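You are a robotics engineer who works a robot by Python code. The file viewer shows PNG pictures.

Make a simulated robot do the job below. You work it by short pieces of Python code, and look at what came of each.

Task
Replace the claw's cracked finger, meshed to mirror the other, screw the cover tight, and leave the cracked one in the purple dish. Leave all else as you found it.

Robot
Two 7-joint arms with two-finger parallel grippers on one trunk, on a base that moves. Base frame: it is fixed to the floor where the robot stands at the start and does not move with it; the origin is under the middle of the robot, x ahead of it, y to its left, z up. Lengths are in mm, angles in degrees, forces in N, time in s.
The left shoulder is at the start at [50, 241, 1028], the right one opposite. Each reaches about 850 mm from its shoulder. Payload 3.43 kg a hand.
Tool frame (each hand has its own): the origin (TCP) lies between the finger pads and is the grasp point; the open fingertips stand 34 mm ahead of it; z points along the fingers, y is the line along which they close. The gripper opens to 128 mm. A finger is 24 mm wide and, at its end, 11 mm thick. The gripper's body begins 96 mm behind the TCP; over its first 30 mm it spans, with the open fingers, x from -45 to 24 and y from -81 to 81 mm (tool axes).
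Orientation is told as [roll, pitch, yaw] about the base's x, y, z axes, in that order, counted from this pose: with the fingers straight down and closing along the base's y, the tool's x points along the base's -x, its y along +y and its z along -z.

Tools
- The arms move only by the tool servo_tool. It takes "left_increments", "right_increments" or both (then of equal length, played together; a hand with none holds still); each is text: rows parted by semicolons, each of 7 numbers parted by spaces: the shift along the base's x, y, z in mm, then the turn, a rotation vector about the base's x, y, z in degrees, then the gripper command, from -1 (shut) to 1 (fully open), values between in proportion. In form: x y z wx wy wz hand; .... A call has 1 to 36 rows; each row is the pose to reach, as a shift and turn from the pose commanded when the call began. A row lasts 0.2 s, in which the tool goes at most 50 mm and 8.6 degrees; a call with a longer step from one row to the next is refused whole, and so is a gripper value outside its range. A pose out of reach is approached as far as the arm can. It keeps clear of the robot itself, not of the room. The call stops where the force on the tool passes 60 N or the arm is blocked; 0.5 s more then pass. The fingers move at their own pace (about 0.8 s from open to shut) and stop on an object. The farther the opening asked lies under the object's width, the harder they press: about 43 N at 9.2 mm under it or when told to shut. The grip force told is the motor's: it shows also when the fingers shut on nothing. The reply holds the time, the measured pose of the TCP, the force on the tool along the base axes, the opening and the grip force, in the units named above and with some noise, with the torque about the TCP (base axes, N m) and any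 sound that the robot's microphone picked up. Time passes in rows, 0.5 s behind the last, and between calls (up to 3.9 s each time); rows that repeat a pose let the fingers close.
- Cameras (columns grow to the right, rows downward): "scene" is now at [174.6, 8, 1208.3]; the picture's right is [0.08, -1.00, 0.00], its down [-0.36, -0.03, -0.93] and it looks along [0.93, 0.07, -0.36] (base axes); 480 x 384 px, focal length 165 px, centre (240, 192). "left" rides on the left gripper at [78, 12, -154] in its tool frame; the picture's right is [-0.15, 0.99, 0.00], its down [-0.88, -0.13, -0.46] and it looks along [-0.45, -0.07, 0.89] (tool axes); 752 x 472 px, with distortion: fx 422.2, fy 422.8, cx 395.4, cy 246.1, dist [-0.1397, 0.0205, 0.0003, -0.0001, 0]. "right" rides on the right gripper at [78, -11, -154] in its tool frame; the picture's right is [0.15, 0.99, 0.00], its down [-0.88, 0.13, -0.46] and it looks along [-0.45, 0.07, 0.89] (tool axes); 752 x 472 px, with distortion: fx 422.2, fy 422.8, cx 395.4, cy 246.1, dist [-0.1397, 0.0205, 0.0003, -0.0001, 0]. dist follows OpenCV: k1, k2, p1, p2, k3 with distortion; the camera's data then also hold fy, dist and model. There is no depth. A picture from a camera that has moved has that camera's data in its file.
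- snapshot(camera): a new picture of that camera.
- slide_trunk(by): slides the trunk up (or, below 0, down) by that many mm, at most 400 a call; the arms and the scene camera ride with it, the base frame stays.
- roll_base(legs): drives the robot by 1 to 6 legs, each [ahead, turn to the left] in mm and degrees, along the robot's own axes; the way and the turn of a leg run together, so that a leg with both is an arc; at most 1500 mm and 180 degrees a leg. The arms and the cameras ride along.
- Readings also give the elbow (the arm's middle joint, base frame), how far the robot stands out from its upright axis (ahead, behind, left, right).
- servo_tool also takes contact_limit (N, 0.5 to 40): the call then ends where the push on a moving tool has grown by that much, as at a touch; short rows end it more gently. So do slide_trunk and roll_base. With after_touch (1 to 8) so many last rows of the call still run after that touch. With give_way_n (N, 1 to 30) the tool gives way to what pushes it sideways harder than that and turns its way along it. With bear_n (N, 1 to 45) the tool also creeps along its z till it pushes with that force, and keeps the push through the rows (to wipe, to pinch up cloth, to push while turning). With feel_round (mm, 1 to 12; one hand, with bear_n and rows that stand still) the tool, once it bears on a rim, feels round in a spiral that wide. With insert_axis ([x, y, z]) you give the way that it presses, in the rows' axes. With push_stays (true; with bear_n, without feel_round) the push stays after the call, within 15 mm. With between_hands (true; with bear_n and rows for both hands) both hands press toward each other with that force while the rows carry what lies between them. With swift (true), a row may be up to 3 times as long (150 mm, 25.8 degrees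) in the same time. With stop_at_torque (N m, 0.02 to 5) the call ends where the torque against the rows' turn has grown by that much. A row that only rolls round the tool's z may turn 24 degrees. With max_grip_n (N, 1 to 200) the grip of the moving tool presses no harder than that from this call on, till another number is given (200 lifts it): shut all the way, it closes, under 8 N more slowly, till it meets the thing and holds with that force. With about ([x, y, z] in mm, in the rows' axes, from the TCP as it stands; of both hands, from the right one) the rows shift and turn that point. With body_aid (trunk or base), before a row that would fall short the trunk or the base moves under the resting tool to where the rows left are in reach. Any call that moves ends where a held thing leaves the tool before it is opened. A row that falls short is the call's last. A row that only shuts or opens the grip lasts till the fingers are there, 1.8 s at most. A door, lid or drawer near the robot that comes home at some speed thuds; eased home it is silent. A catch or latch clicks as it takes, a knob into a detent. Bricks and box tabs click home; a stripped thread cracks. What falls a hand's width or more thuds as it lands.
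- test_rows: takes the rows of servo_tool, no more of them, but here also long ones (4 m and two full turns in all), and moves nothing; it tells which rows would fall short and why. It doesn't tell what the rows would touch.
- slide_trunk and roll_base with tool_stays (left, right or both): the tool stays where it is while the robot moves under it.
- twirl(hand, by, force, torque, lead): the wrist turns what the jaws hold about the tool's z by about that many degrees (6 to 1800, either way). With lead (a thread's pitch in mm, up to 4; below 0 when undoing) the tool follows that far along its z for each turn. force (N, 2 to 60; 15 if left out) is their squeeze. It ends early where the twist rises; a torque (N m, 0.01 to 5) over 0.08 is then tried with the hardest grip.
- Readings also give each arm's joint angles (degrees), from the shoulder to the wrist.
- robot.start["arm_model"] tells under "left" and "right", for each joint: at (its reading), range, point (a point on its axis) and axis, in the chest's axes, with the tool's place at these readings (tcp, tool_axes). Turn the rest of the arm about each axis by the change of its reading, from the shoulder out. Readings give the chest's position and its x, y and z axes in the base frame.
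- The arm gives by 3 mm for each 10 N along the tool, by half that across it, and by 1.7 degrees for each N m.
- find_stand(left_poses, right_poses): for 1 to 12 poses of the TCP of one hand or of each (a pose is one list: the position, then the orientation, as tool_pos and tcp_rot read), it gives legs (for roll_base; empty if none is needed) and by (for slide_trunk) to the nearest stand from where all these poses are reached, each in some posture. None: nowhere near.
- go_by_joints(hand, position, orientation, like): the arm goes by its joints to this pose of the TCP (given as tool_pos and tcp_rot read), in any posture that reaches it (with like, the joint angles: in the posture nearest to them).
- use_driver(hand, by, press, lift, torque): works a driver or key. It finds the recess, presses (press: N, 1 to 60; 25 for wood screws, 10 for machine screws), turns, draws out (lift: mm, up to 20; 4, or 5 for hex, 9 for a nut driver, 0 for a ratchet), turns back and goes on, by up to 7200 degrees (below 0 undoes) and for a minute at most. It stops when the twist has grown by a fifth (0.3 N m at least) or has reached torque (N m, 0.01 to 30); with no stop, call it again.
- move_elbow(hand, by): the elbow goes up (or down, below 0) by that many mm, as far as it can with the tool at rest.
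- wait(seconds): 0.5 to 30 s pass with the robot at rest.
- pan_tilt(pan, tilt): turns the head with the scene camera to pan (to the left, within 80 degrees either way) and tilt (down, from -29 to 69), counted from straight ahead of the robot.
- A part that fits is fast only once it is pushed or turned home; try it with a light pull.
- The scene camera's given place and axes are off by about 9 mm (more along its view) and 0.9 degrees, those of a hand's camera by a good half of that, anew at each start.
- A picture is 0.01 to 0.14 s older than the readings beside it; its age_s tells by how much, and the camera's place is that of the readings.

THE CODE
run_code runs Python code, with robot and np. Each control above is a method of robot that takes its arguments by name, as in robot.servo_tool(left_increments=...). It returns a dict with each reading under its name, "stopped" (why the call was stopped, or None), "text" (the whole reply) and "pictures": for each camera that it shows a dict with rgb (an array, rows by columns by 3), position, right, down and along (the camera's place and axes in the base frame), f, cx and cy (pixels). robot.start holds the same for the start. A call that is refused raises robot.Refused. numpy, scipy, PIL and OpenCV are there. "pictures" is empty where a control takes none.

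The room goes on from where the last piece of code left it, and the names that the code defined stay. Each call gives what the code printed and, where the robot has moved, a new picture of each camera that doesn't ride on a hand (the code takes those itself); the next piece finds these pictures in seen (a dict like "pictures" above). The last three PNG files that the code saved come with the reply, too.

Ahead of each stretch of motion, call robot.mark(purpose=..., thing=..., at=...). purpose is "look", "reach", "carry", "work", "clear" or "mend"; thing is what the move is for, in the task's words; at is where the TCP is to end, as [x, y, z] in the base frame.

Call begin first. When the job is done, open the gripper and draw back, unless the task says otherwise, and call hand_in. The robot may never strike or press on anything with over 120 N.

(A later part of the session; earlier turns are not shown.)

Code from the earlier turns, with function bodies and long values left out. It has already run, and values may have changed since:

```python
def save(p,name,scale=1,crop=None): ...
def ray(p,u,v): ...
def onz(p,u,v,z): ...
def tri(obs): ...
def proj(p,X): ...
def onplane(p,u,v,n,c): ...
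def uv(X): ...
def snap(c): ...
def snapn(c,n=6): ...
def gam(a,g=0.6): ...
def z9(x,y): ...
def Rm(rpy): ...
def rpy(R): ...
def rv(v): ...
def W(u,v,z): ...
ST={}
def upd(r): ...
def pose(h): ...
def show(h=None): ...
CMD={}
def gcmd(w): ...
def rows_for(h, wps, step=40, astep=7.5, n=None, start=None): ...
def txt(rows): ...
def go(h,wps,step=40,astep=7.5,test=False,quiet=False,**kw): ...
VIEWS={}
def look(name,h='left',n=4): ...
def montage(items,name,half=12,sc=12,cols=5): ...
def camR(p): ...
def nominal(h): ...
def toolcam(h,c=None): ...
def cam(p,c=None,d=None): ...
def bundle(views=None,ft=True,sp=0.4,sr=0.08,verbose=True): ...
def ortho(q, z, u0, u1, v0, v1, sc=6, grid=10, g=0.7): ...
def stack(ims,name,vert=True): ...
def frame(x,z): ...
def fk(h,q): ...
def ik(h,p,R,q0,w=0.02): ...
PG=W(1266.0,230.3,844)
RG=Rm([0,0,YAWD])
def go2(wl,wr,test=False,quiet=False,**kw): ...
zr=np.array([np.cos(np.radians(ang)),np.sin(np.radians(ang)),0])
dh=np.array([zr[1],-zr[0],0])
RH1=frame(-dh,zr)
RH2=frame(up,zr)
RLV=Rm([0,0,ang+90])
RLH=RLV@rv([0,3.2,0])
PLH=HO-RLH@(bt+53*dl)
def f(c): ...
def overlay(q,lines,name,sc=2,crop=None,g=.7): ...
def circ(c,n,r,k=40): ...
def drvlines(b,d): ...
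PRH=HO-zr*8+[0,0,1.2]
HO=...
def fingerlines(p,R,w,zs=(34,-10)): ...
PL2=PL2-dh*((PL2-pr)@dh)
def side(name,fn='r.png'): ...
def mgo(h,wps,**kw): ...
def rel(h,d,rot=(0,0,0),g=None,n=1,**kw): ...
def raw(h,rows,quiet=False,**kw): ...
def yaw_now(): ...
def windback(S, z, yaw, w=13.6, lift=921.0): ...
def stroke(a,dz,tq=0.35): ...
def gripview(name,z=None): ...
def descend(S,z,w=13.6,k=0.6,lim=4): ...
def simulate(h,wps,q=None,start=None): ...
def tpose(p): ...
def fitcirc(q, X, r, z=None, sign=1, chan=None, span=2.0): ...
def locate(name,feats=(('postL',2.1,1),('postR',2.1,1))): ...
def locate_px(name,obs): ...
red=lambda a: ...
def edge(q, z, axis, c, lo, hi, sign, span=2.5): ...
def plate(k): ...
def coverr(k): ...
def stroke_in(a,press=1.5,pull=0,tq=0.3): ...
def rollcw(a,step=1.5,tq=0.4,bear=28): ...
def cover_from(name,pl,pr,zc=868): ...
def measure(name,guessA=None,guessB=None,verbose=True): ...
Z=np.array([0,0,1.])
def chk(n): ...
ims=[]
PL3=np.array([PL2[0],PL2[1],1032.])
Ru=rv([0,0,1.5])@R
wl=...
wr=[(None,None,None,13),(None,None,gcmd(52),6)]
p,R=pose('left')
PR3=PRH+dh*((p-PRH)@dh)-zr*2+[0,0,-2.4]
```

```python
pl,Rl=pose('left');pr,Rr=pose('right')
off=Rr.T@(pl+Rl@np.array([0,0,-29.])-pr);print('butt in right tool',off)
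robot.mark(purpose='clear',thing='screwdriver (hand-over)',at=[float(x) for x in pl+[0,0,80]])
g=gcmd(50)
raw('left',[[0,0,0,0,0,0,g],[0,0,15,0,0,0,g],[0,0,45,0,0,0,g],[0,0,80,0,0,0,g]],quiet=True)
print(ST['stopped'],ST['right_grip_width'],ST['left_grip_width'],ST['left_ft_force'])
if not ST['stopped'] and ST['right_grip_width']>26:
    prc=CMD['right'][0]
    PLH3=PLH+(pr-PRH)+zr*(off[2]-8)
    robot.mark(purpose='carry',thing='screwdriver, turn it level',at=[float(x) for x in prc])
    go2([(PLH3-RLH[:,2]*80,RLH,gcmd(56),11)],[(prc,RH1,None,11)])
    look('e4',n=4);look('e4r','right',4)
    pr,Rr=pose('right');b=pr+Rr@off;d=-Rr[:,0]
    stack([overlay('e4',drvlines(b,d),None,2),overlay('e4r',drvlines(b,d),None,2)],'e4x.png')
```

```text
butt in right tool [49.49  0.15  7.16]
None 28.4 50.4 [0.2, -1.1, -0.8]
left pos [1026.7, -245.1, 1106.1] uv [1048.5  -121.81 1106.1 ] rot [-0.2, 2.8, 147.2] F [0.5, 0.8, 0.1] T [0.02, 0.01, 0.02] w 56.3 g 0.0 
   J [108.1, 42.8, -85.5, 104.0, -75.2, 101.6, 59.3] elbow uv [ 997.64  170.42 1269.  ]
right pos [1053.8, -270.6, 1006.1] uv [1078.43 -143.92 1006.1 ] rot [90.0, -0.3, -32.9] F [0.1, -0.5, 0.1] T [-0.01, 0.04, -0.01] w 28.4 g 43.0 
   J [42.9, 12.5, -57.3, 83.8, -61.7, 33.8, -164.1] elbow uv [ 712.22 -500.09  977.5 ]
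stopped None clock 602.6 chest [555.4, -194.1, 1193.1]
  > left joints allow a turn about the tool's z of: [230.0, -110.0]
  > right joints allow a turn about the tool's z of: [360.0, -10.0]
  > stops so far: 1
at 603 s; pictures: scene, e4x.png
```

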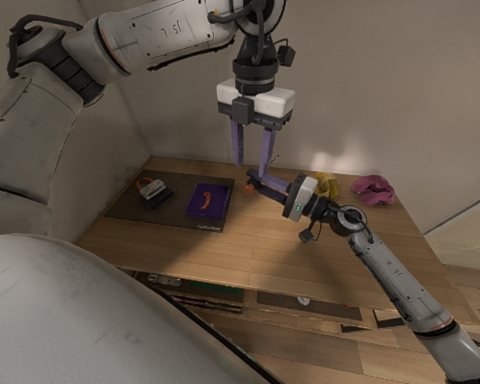

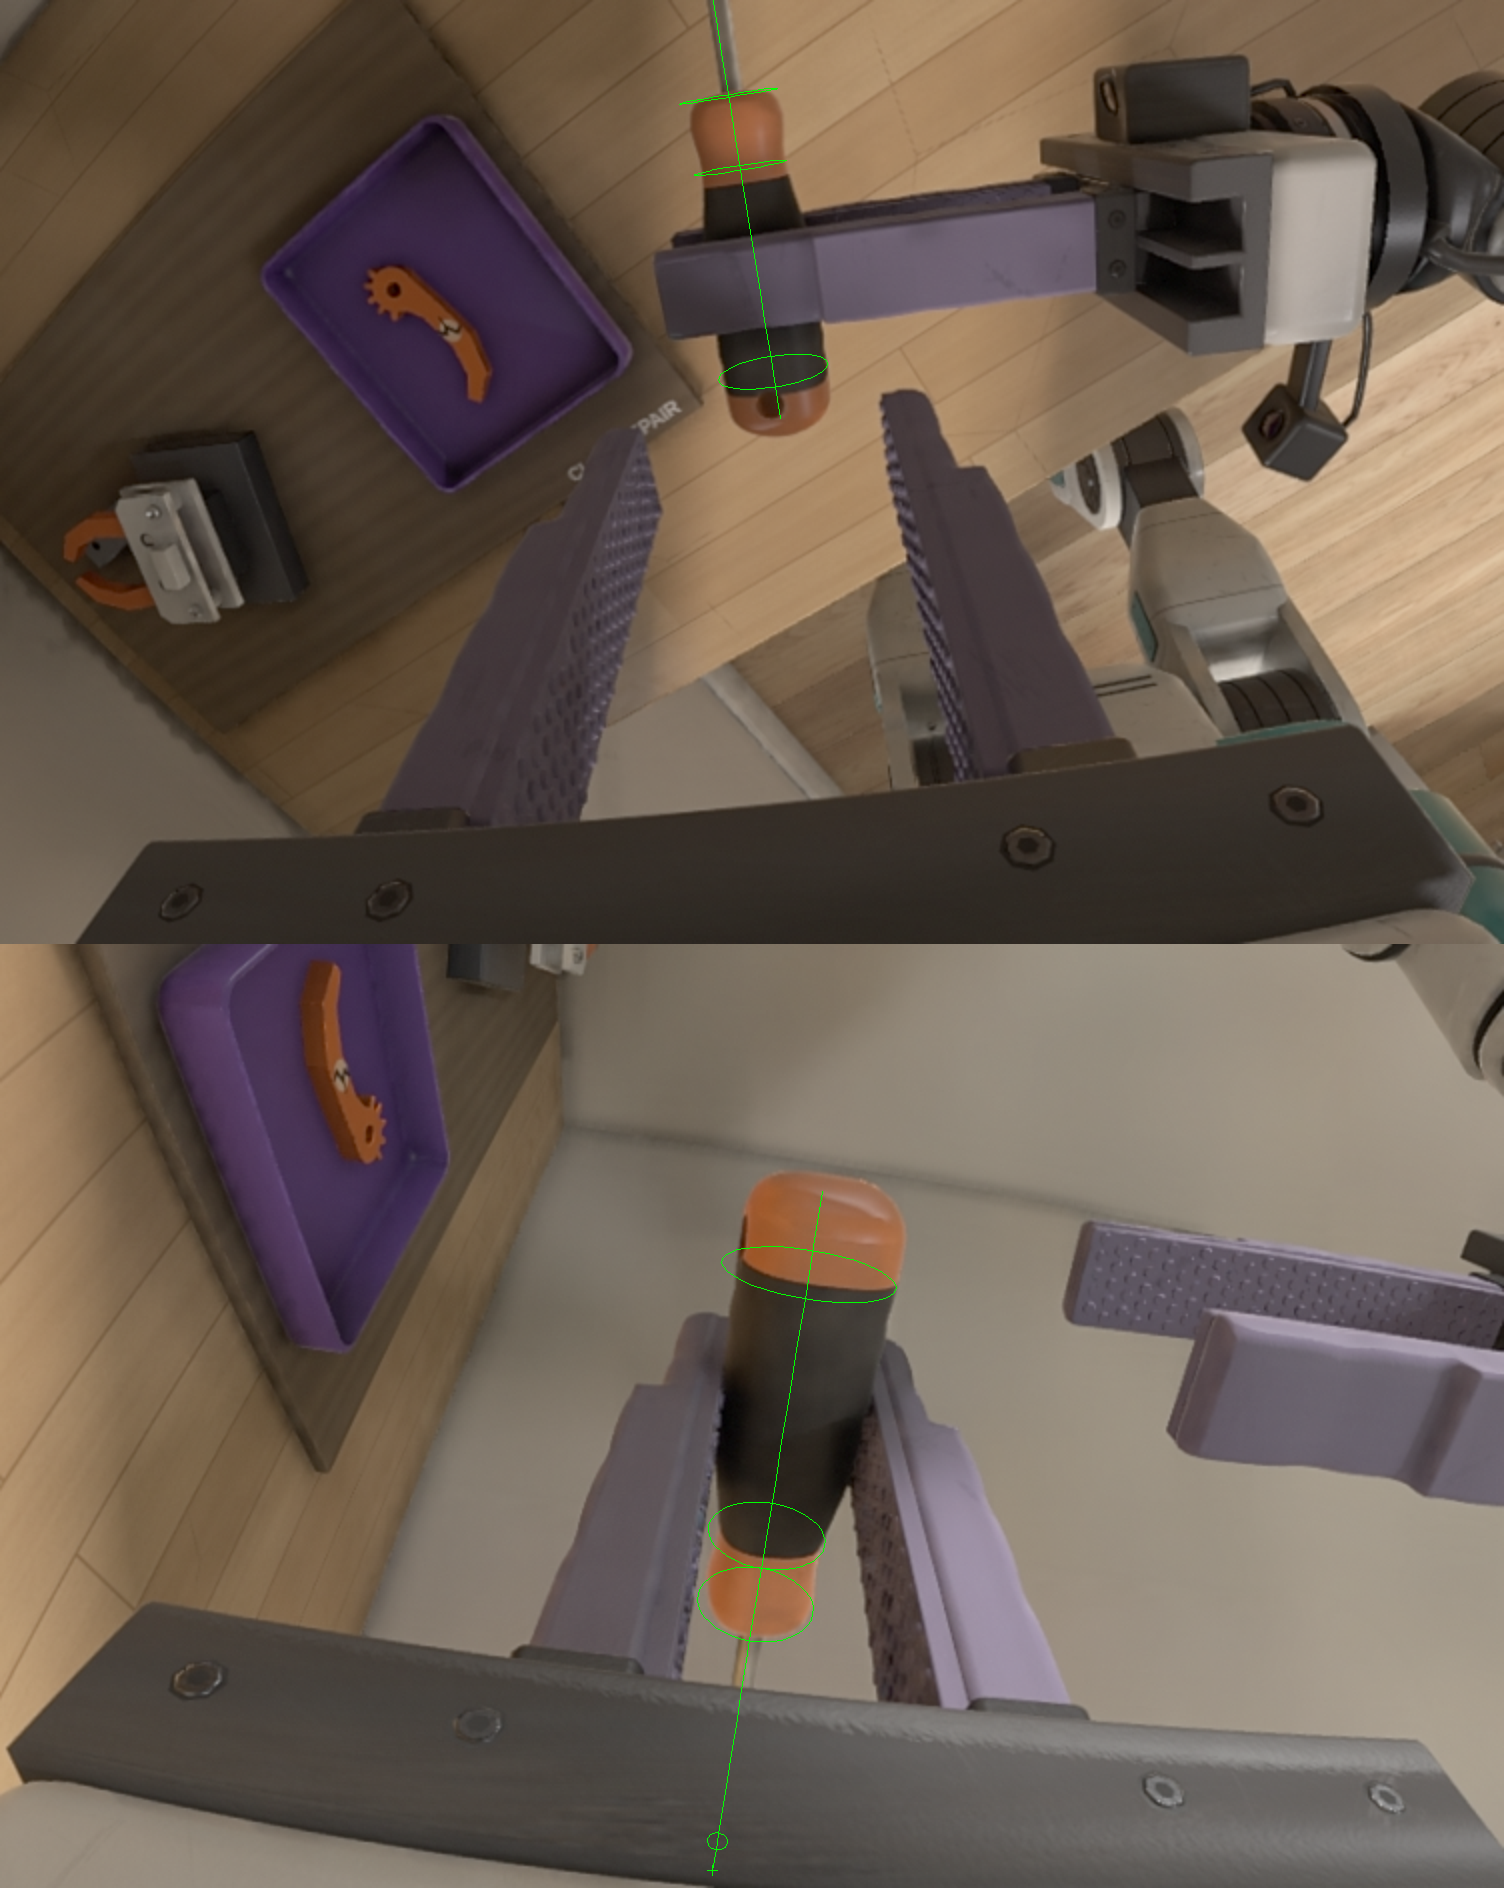

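```python
pr,Rr=pose('right')
PLH4=pr+(PLH-PRH)+zr*(off[2]-8)
robot.mark(purpose='reach',thing='screwdriver handle (hand-over)',at=[float(x) for x in PLH4])
r=mgo('left',[(PLH4-RLH[:,2]*20,RLH,None,3),(PLH4,RLH,None,2),(PLH4,RLH,-1,1),(PLH4,RLH,-1,1)],quiet=True)
show()
look('e5',n=4);look('e5r','right',4)
pr,Rr=pose('right');b=pr+Rr@off;d=-Rr[:,0]
stack([overlay('e5',drvlines(b,d),None,1),overlay('e5r',drvlines(b,d),None,1)],'e5x.png',vert=False)
pl,Rl=pose('left');BL=Rl.T@(b-pl);DL=Rl.T@d;print(BL,DL)
```

```text
left pos [1029.2, -246.3, 1025.3] uv [1051.12 -122.71 1025.3 ] rot [0.0, 3.3, 146.4] F [-1.4, -1.7, 0.6] T [-0.03, 0.07, -0.02] w 32.1 g 43.3 
   J [99.7, 45.2, -89.3, 109.3, -84.0, 93.2, 59.8] elbow uv [1003.77  180.62 1229.7 ]
right pos [1052.4, -269.3, 1007.6] uv [1076.88 -142.8  1007.6 ] rot [90.1, 0.0, -32.9] F [0.8, 1.3, 0.9] T [0.05, -0.01, -0.02] w 28.4 g 43.2 
   J [42.8, 12.4, -57.3, 83.7, -61.7, 33.7, -164.0] elbow uv [ 708.89 -495.75  978.2 ]
stopped None clock 605.0 chest [555.4, -194.1, 1193.1]
  > left_mean force: [-1.33, -1.02, 0.3]
  > right_mean force: [0.87, 1.23, 0.38]
  > left joints allow a turn about the tool's z of: [230.0, -110.0]
  > stops so far: 1
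[-18.5   -0.23  16.5 ] [ 1.   -0.01  0.06]
at 605 s; pictures: scene, e5x.png
```

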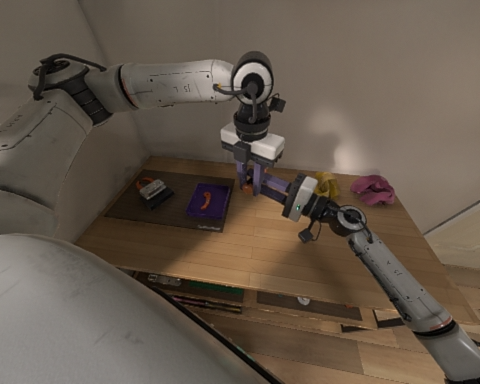

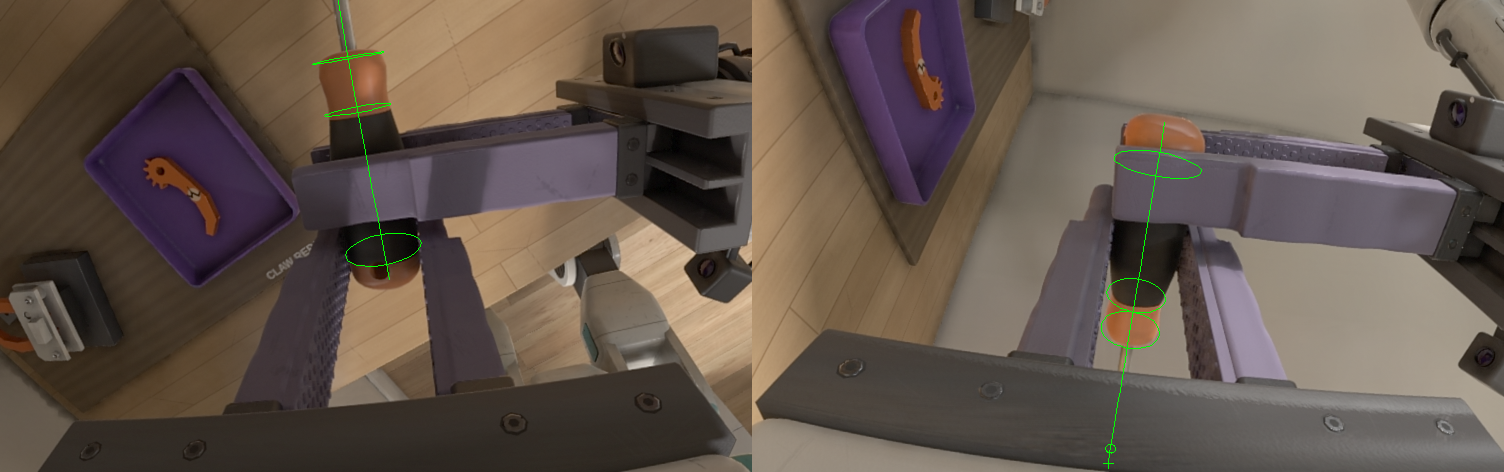

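```python
prc=CMD['right'][0]
robot.mark(purpose='clear',thing='screwdriver (hand-over)',at=[float(x) for x in prc-zr*110])
go('right',[(prc,RH1,gcmd(58),1),(prc-zr*20,RH1,None,1),(prc-zr*65,RH1,None,1),(prc-zr*110,RH1,gcmd(90),1)])
print(ST['left_grip_width'])
PG2=PG+W(0,1.5,0)
wl=[(W(1110,-20,1020),Rm([0,2,128]),-1,3),(PG2+W(-42,-55,128),Rm([0,0,90]),-1,6),(PG2+W(-20,-20,100),Rm([0,0,84]),-1,1+1),(PG2+W(-5,-3,60),RG,-1,1),(PG2+[0,0,25],RG,-1,1),(PG2+[0,0,9],RG,-1,1)]
go('left',wl+[(PG2,RG,-1,1)],test=True)
for s in simulate('left',wl): print(s[0],s[1],s[2],s[3])
```

```text
right pos [990.7, -360.5, 1008.7] uv [1026.42 -240.66 1008.7 ] rot [89.9, 0.0, -33.1] F [-0.4, 0.3, 0.8] T [-0.01, 0.0, -0.01] w 89.5 g 0.1 
   J [37.0, 28.4, -50.3, 94.9, -54.8, 40.4, -166.5] elbow uv [ 643.22 -560.78  977.5 ]
stopped None clock 607.1 chest [555.4, -194.1, 1193.2]
  > right joints allow a turn about the tool's z of: [360.0, -10.0]
  > stops so far: 1
32.1
15 every row is in reach
[1071.  -88. 1023.] [ 99.  51. -89. 108. -84.  94.  47.] [ 992.  209. 1227.] 0.0
[1090.  -54. 1022.] [ 99.  56. -89. 107. -84.  94.  35.] [ 980.  232. 1223.] 0.0
[1110.  -20. 1020.] [ 98.  60. -89. 104. -85.  95.  21.] [ 968.  251. 1219.] 0.0
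[1129.   13. 1012.] [ 98.  63. -90. 101. -86.  95.   8.] [ 958.  266. 1214.] 0.0
[1148.   46. 1004.] [ 97.  66. -90.  97. -87.  94.  -5.] [ 950.  277. 1210.] 0.0
[1167.   78.  996.] [ 96.  68. -91.  92. -87.  94. -18.] [ 944.  284. 1207.] 0.0
[1186.  111.  988.] [ 95.  69. -91.  86. -88.  93. -31.] [ 940.  288. 1205.] 0.0
[1205.  144.  980.] [ 94.  69. -92.  79. -89.  92. -45.] [ 940.  288. 1203.] 0.0
[1224.  177.  972.] [ 94.  68. -92.  70. -89.  91. -58.] [ 943.  285. 1201.] 0.0
[1235.  194.  958.] [ 92.  67. -93.  65. -89.  89. -66.] [ 947.  281. 1197.] 0.0
[1246.  212.  944.] [ 90.  65. -93.  59. -88.  88. -73.] [ 952.  274. 1192.] 0.0
[1261.  229.  904.] [ 85.  61. -93.  49. -87.  83. -82.] [ 964.  258. 1177.] 0.0
[1266.  232.  869.] [ 81.  59. -93.  43. -85.  79. -84.] [ 971.  246. 1163.] 0.0
[1266.  232.  853.] [ 79.  58. -93.  42. -84.  77. -85.] [ 973.  242. 1155.] 0.0
at 607 s; pictures: scene
```

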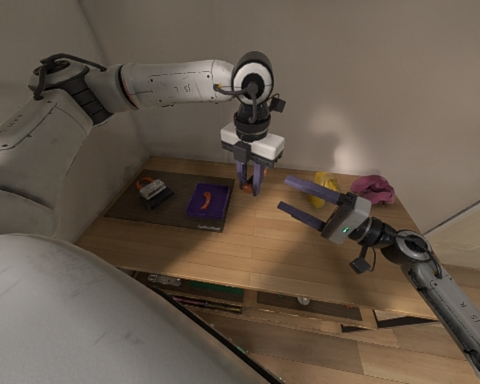

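```python
robot.mark(purpose='carry',thing='screwdriver, back to its place',at=[float(x) for x in PG2])
go('left',wl)
look('e6',n=4)
pl,Rl=pose('left');b=pl+Rl@BL;d=Rl@DL;print(uv(b),uv(b+d*205))
overlay('e6',drvlines(b,d),'e6x.png',2);
```

```text
left pos [1284.4, 81.8, 852.6] uv [1265.68  233.3   852.6 ] rot [0.0, 0.4, 81.9] F [-0.3, -0.4, 0.5] T [0.05, 0.02, 0.0] w 32.1 g 42.6 
   J [78.1, 57.6, -92.6, 41.1, -84.2, 76.9, -86.2] elbow uv [ 972.83  242.49 1153.6 ]
stopped None clock 610.4 chest [556.3, -194.7, 1193.6]
  > left joints allow a turn about the tool's z of: [80.0, -260.0]
  > stops so far: 1
[1266.33  251.68  835.97] [1264.19   46.95  825.6 ]
at 610 s; pictures: scene, e6x.png
```

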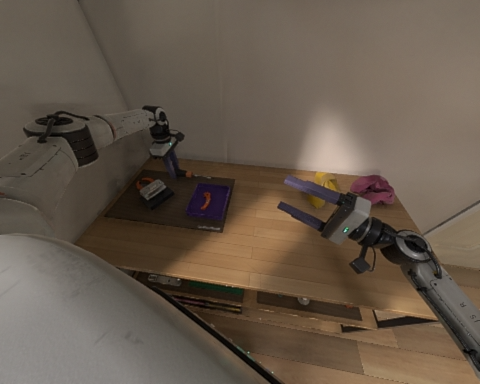

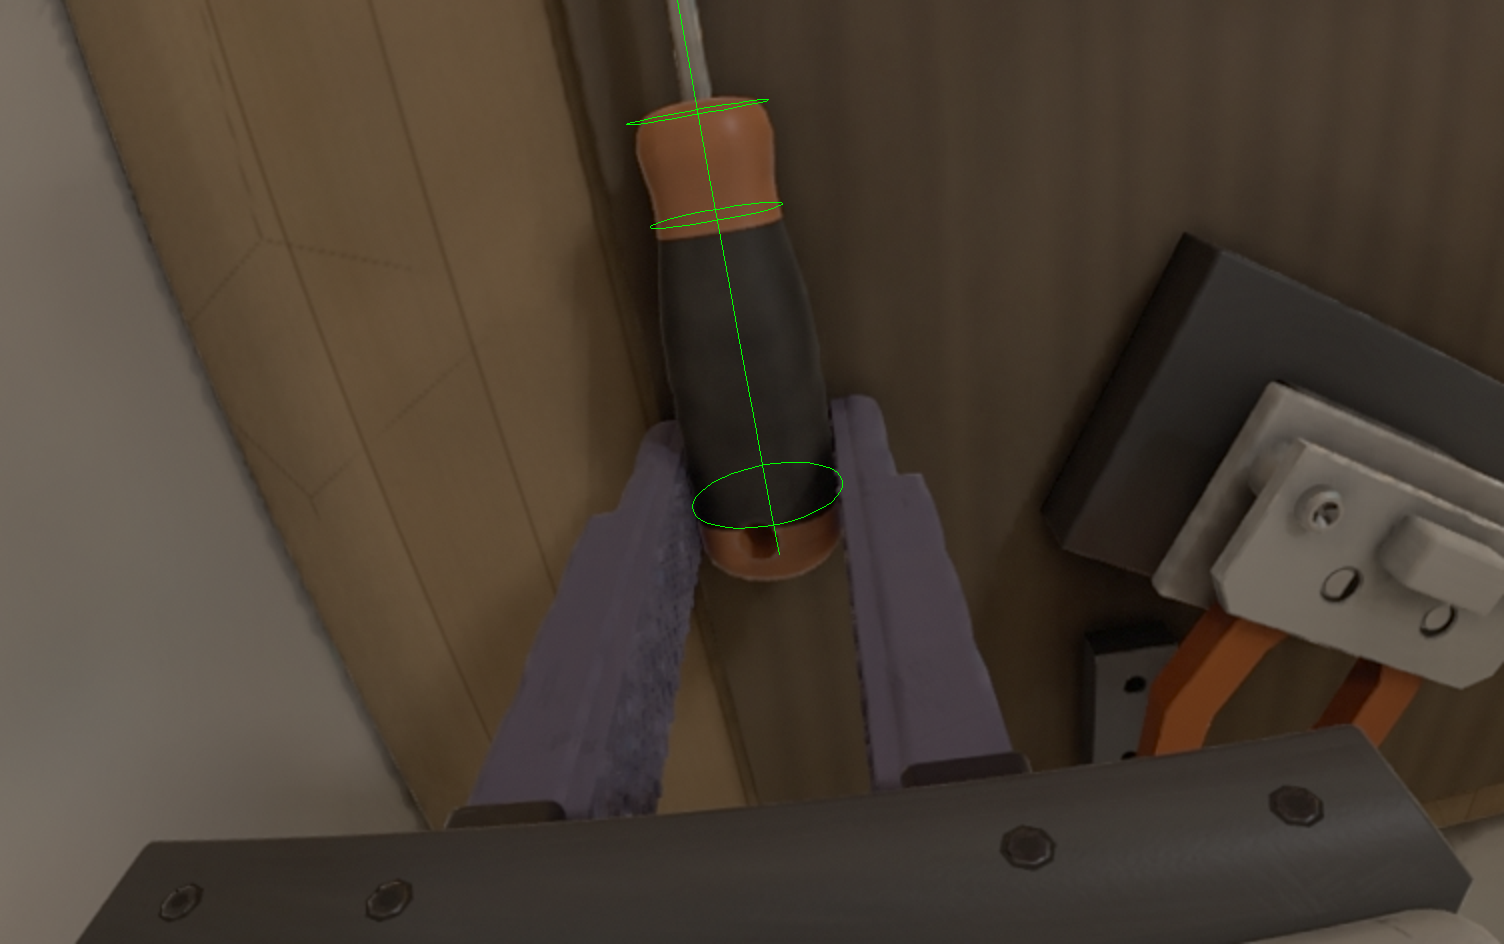

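```python
d=W(-1.0,0,0)
raw('left',[[d[0],d[1],-z,0,0,0,-1] for z in (3,5.5,7,8.5,10,11.5)],contact_limit=3)
if ST['left_tool_pos'][2]<847.5:
    robot.mark(purpose='clear',thing='screwdriver',at=[float(x) for x in PG2+[0,0,70]])
    raw('left',[[0,0,0.8,0,0,0,gcmd(50)]])
look('e7',n=4);save(VIEWS['e7'],'e7x.png',2)
```

```text
left pos [1283.6, 81.2, 842.0] uv [1264.96  232.61  842.  ] rot [0.0, 0.5, 82.0] F [-0.1, 0.1, 0.6] T [-0.04, 0.0, -0.02] w 32.1 g 43.0 
   J [76.6, 57.0, -92.4, 40.2, -83.7, 75.7, -86.5] elbow uv [ 969.16  238.63 1150.  ]
stopped None clock 611.9 chest [556.1, -194.7, 1193.6]
  > left joints allow a turn about the tool's z of: [80.0, -260.0]
  > stops so far: 1
left pos [1283.6, 81.1, 842.0] uv [1264.97  232.51  842.  ] rot [0.0, 0.5, 81.9] F [-1.3, -0.9, 0.1] T [-0.01, 0.05, -0.01] w 50.1 g 0.0 
   J [76.7, 57.0, -92.4, 40.3, -83.7, 75.7, -86.5] elbow uv [ 972.72  240.06 1148.4 ]
stopped None clock 612.7 chest [556.2, -194.6, 1193.6]
  > left joints allow a turn about the tool's z of: [80.0, -260.0]
  > stops so far: 1
at 613 s; pictures: scene, e7x.png
```

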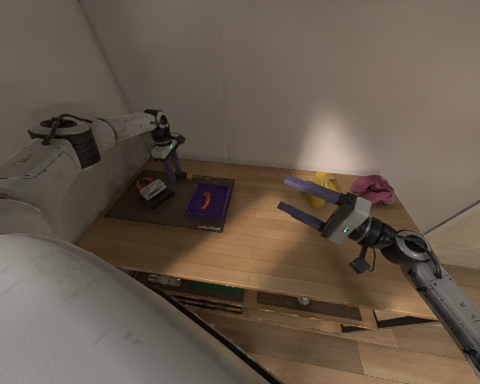

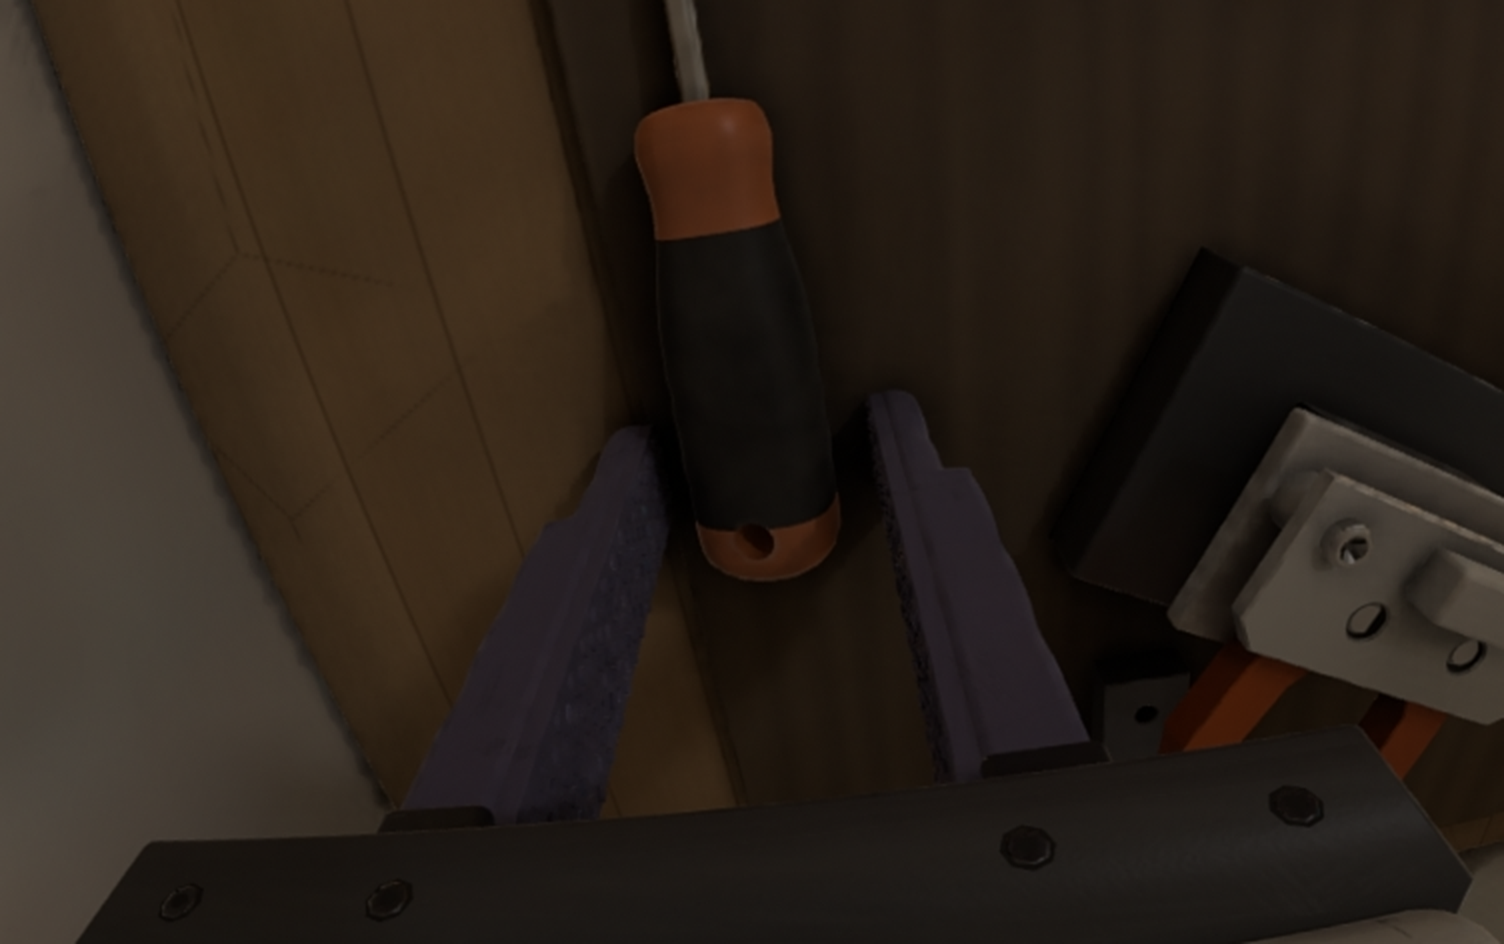

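```python
C1=W(1129.3,258.2,0);RS1=Rm([0,0,54.2])
robot.mark(purpose='mend',thing="claw's stand, turn it back",at=[float(x) for x in C1+[0,0,848]])
p,R=pose('left')
wl=[(p+[0,0,22],R,gcmd(52),1),(p+W(-4,-2,55),R,gcmd(60),1),(W(1235,228,925),Rm([0,0,76]),gcmd(85),1),(W(1165,250,940),Rm([0,0,61]),1,2),(C1+[0,0,935],RS1,1,2)]
CMD.pop('left',None);go('left',wl,test=True)
print([s[2] for s in simulate('left',wl+[(C1+[0,0,848],RS1,1,3)])])
go('left',wl)
look('f1',n=6)
q,A,B,sl,sr,tip=measure('f1',W(1147.4,259.9,868),W(1121.2,274.5,868))
def standlines(A,B):
    ev=(A-B)/np.linalg.norm(A-B);eu=np.cross(ev,Z);C=(A+B)/2+eu*10.3;C[2]=0
    return C,ev,eu,[np.array([C+ev*55*a+eu*40*b+Z*z for a,b in((1,1),(1,0),(1,-1),(0,-1),(-1,-1),(-1,0),(-1,1),(0,1),(1,1))]) for z in(808.5,830)]+[circ(A,Z,4.3),circ(B,Z,4.3)]
C,ev,eu,L=standlines(A,B);print(uv(C));overlay(q,L,'f1x.png',2);
```

```text
7 every row is in reach
[array([ 971.,  247., 1160.]), array([ 964.,  258., 1174.]), array([ 941.,  287., 1186.]), array([ 910.,  317., 1189.]), array([ 878.,  340., 1191.]), array([ 863.,  349., 1192.]), array([ 846.,  358., 1192.]), array([ 849.,  356., 1190.]), array([ 854.,  354., 1188.]), array([ 861.,  350., 1184.])]
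left pos [1151.4, 121.8, 934.3] uv [1128.88  257.27  934.3 ] rot [0.2, 0.0, 54.2] F [0.0, 0.7, -0.1] T [0.01, 0.03, -0.02] w 128.1 g 0.0 
   J [85.9, 90.4, -89.9, 91.4, -90.0, 86.0, -95.7] elbow uv [ 846.54  356.54 1190.4 ]
stopped None clock 614.6 chest [556.5, -194.7, 1193.6]
  > left joints allow a turn about the tool's z of: [70.0, -260.0]
  > stops so far: 1
f1 A [1148.6  260.1  868. ] B [1122.3  274.7  868. ] d 30.08 ang -29.0 sl [1157.5   239.03  871.8 ] tip-sl [ -28.55   18.27 -113.39] tip-sr [  29.15  -13.76 -113.39]
[1130.45  258.39    0.  ]
at 615 s; pictures: scene, f1x.png
```

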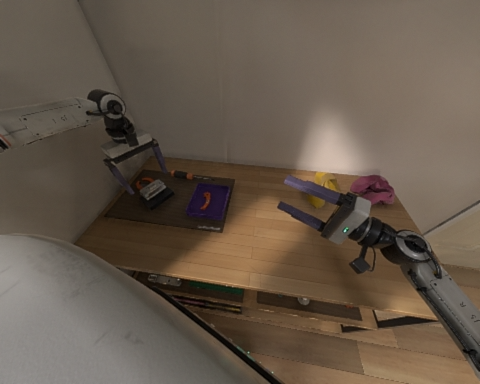

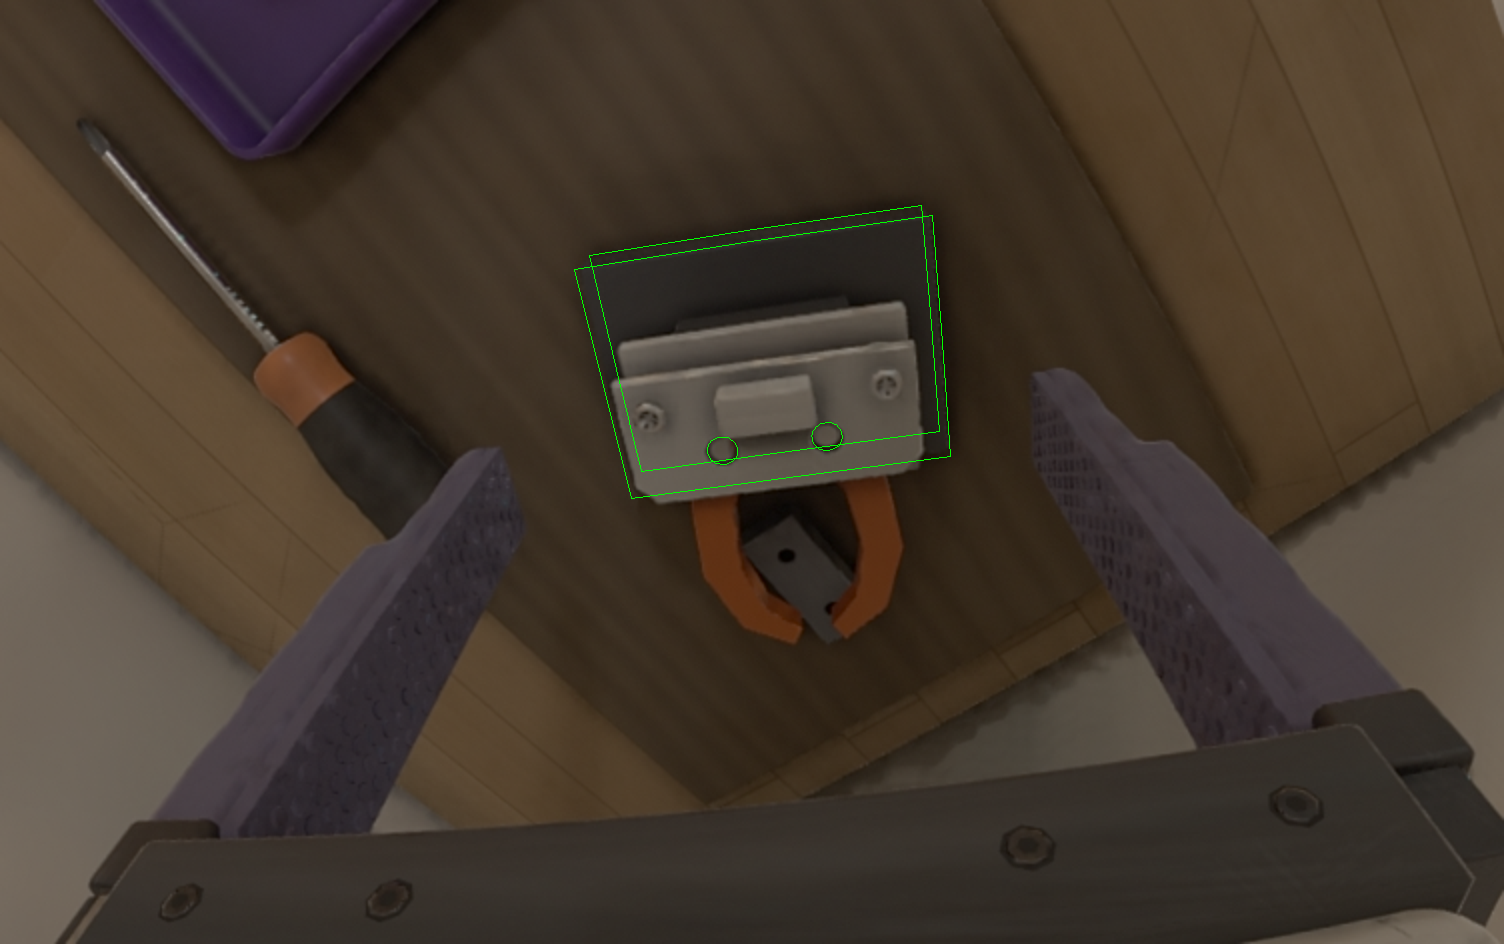

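```python
PS=C-eu*1.5+[0,0,847]
r=mgo('left',[(PS+[0,0,45],RS1,1,2),(PS+[0,0,12],RS1,1,1),(PS,RS1,1,1)],quiet=True)
print(r['stopped'],ST['left_ft_force'],uv(pose('left')[0]))
if not r['stopped'] and abs(ST['left_ft_force'][2])<4:
    go('left',[(PS,RS1,-1,2)])
look('f2',n=4);save(VIEWS['f2'],'f2x.png',2)
```

```text
None [-0.3, 0.0, -0.5] [1131.72  261.34  848.3 ]
left pos [1154.5, 125.7, 848.2] uv [1131.5   261.51  848.2 ] rot [0.2, -0.1, 54.2] F [0.7, 0.7, 1.4] T [-0.2, 0.4, -0.04] w 109.8 g 42.5 
   J [76.4, 86.8, -95.6, 86.7, -89.7, 70.8, -96.8] elbow uv [ 863.17  349.66 1183.2 ]
stopped None clock 617.0 chest [556.2, -194.6, 1193.6]
  > left_mean force: [-0.38, 0.38, -0.04]
  > right_mean force: [0.01, 0.15, -0.42]
  > left joints allow a turn about the tool's z of: [70.0, -270.0]
  > stops so far: 1
at 617 s; pictures: scene, f2x.png
```

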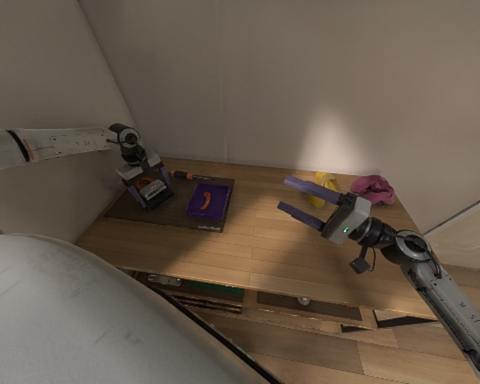

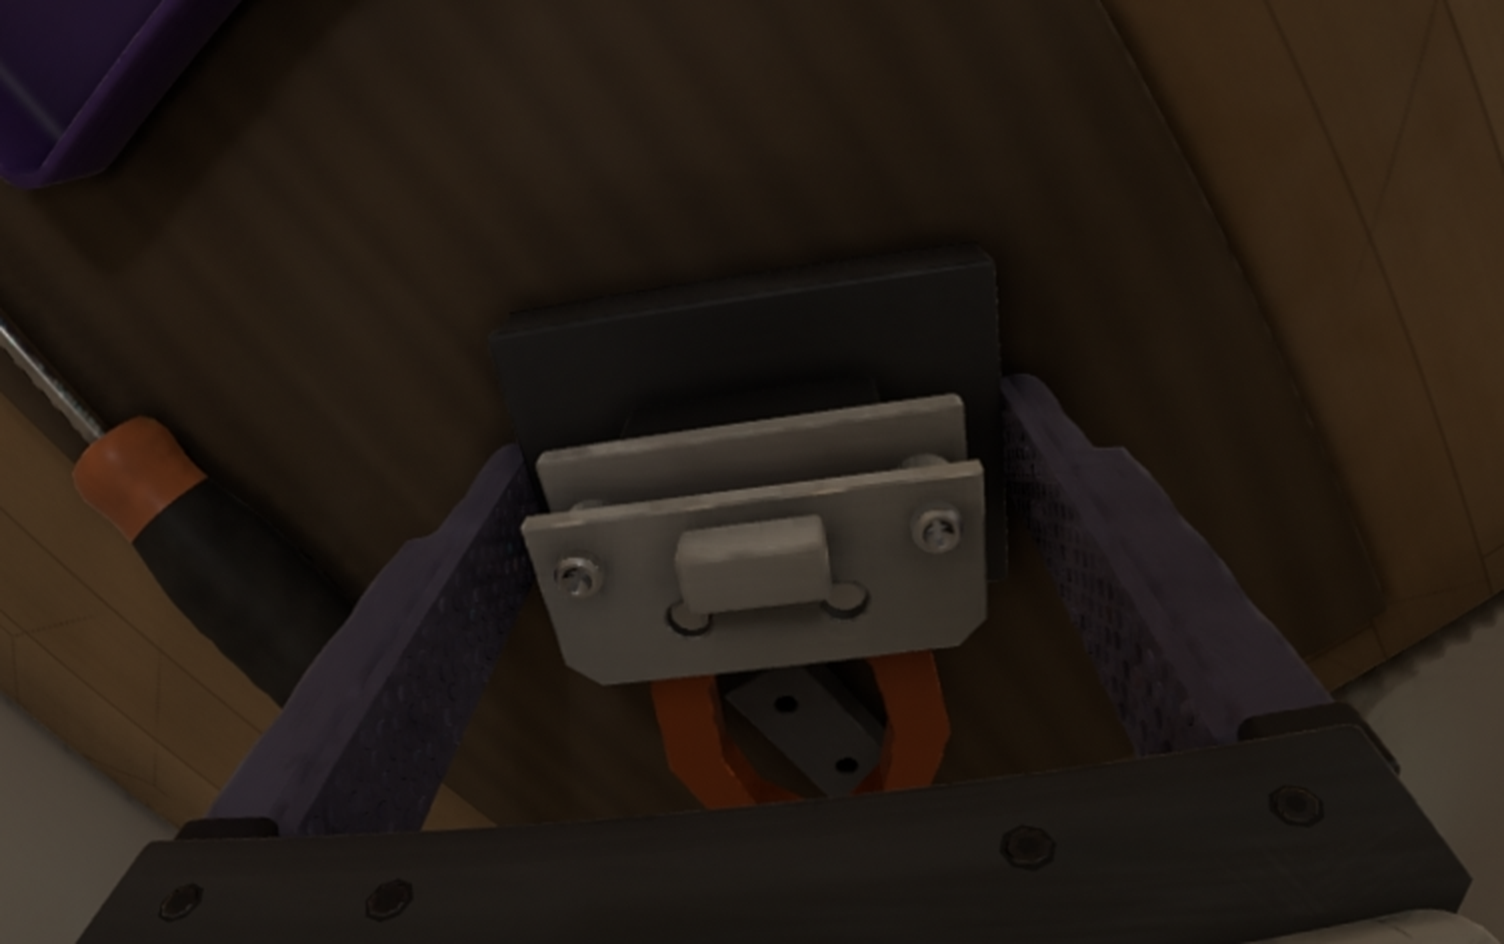

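```python
PF=W(1153.8,208.8,847)
robot.mark(purpose='mend',thing="claw's stand, turn it back",at=[float(x) for x in PF])
dp=pose('left')[0]-CMD['left'][0];dp[2]=0
r=go('left',[(PS+[0,0,8],RS1,-1,2),(PS+[0,0,18],RS1,-1,2)])
Fz=ST['left_ft_force'][2]
if not r['stopped'] and -30<Fz<-2 and ST['left_grip_width']>108:
    up=np.array([0,0,18.]);wl=[]
    N=20
    for i in range(1,N+1):
        s=i/N;a=np.interp(s,[0,.1,.9,1],[0,.05,.95,1]);t=min(1,s/0.55);t=t*t*(3-2*t)
        wl.append((PS+(PF-dp-PS)*t+up,Rm([0,0,54.2+119*a]),-1,1))
    r=go('left',wl)
look('f3',n=4);save(VIEWS['f3'],'f3x.png',2)
```

```text
left pos [1152.5, 125.6, 865.3] uv [1129.52  261.18  865.3 ] rot [0.3, -0.1, 54.1] F [0.2, 0.3, -15.4] T [0.05, -0.03, 0.02] w 109.8 g 43.1 
   J [77.7, 87.9, -93.7, 88.2, -90.0, 74.1, -96.4] elbow uv [ 855.72  350.49 1186.  ]
stopped None clock 618.9 chest [555.4, -194.4, 1194.1]
  > left joints allow a turn about the tool's z of: [70.0, -260.0]
  > stops so far: 1
left pos [1168.7, 69.6, 865.5] uv [1152.24  207.49  865.5 ] rot [-0.2, -0.2, 173.3] F [-0.2, -0.4, -15.0] T [0.02, 0.06, -0.01] w 109.8 g 42.7 
   J [78.7, 80.6, -93.3, 87.5, -91.5, 75.7, 29.6] elbow uv [ 889.31  332.34 1179.3 ]
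stopped None clock 623.4 chest [555.4, -194.6, 1194.1]
  > left joints allow a turn about the tool's z of: [200.0, -140.0]
  > stops so far: 1
at 623 s; pictures: scene, f3x.png
```

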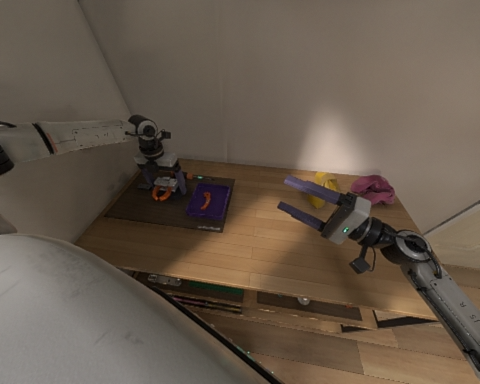

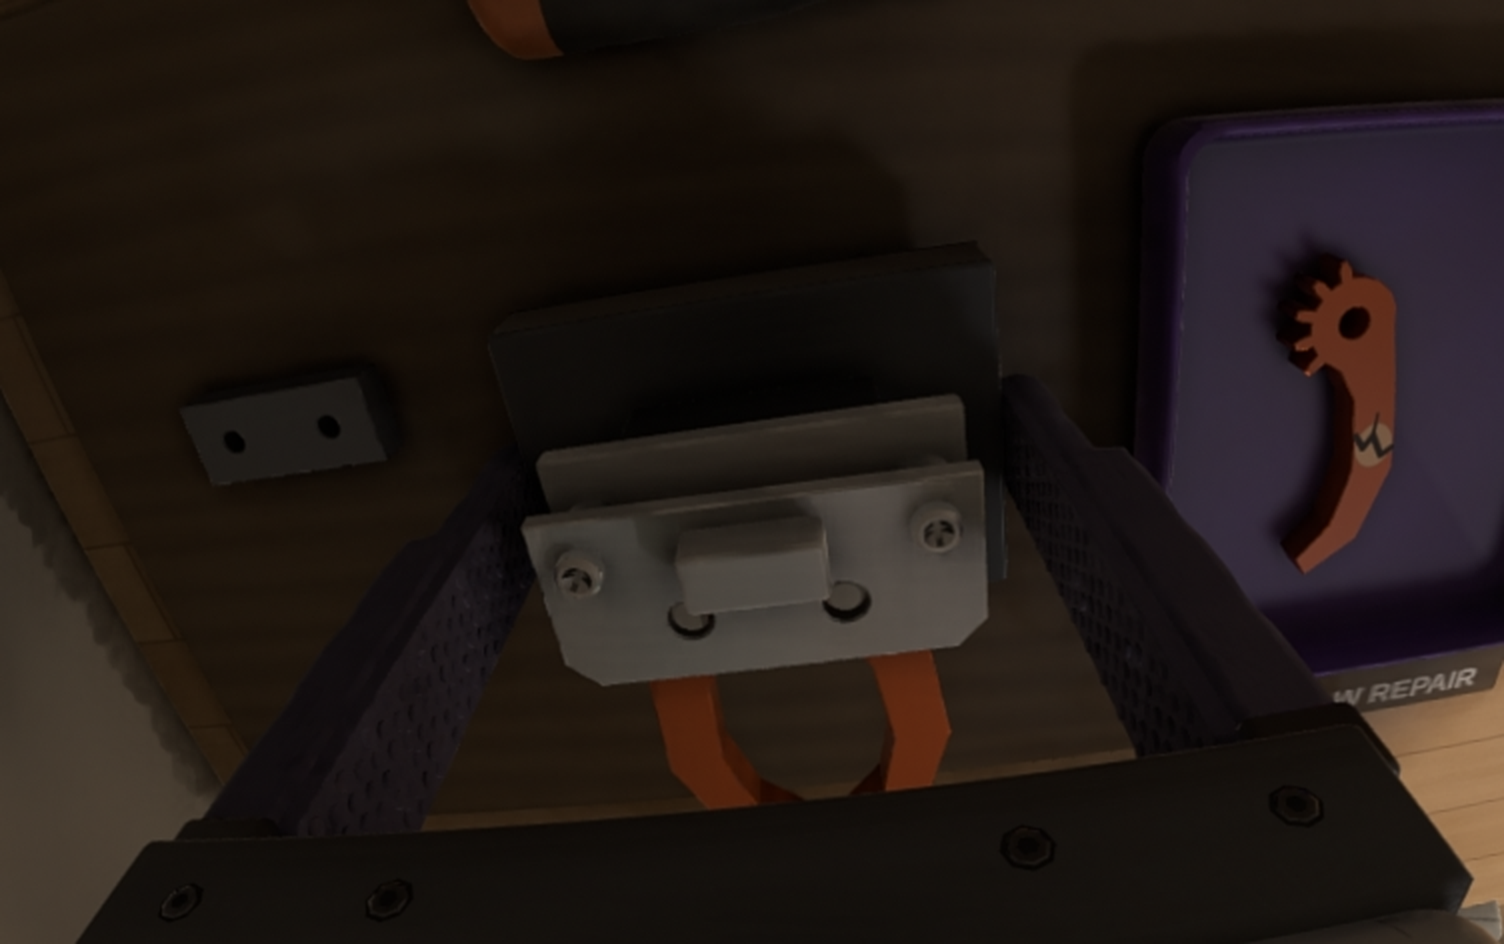

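```python
d=W(1.2,1.0,0)
raw('left',[[d[0],d[1],-z,0,0,0,-1] for z in (5,10,14,16,17.5,19,20.5,22,23.5)],contact_limit=10);
```

```text
left pos [1171.7, 70.7, 848.3] uv [1155.09  208.94  848.3 ] rot [0.1, -0.1, 173.1] F [-0.5, 0.6, -13.0] T [0.09, -0.05, 0.04] w 109.8 g 43.4 
   J [76.4, 79.8, -93.8, 86.0, -91.2, 72.7, 28.6] elbow uv [ 890.4   330.75 1172.4 ]
stopped stopped in row 9 (left hand): the force on the tool changed by as much as was asked; the commanded pose now lies on the row's line, as far along as the tool got clock 625.8 chest [555.1, -194.7, 1194.0]
  > left joints allow a turn about the tool's z of: [200.0, -140.0]
  > stops so far: 1
  > stopped in row 9 (left hand): the force on the tool changed by as much as was asked; the commanded pose now lies on the row's line, as far along as the tool got
at 626 s; pictures: scene
```

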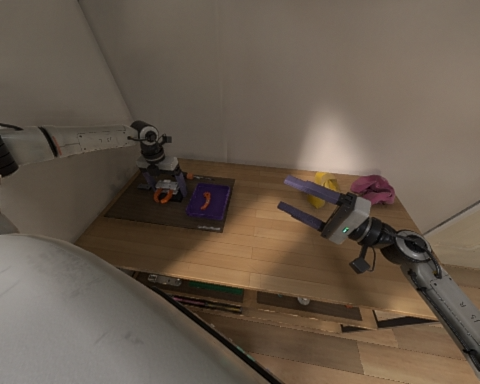

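```python
raw('left',[[0,0,-2,0,0,0,-1],[0,0,-3.5,0,0,0,-1]],quiet=True);print(ST['left_ft_force'],ST['left_tool_pos'])
p,R=pose('left');e=W(-60,-20,150)
robot.mark(purpose='clear',thing="claw's stand",at=[float(x) for x in p+e])
def rr(u,v,z): 
    x=W(u,v,z);return [x[0],x[1],x[2],0,0,0,1]
raw('left',[rr(0,0,0),rr(0,0,15),rr(0,0,50),rr(-8,0,88),rr(-30,-8,122),rr(-52,-17,144),rr(-60,-20,150)])
look('g1',n=8);save(gam(VIEWS['g1'],.7),'g1x.png',2)
q,A,B,sl,sr,tip=measure('g1',W(1146.7,223.8,868),W(1146.7,193.7,868))
ortho('g1',862,1050,1210,140,280,sc=7).save('g1o.png')
```

```text
[0.6, -0.3, -4.9] [1171.7, 70.6, 848.3]
left pos [1109.4, 58.0, 995.8] uv [1094.73  188.95  995.8 ] rot [0.1, 0.0, 173.1] F [0.0, -0.1, -0.4] T [-0.03, 0.02, -0.01] w 127.7 g 0.0 
   J [87.6, 90.0, -80.7, 105.5, -88.1, 96.6, 37.8] elbow uv [ 847.24  355.72 1196.4 ]
stopped None clock 630.0 chest [555.0, -193.7, 1194.2]
  > left joints allow a turn about the tool's z of: [210.0, -130.0]
  > stops so far: 1
g1 A [1146.5  224.   868. ] B [1146.45  193.8   868.  ] d 30.2 ang 89.9 sl [1160.63  241.93  871.8 ] tip-sl [-65.85 -52.55 -52.41] tip-sr [-65.74  13.45 -52.41]
at 630 s; pictures: scene, g1x.png, g1o.png
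```

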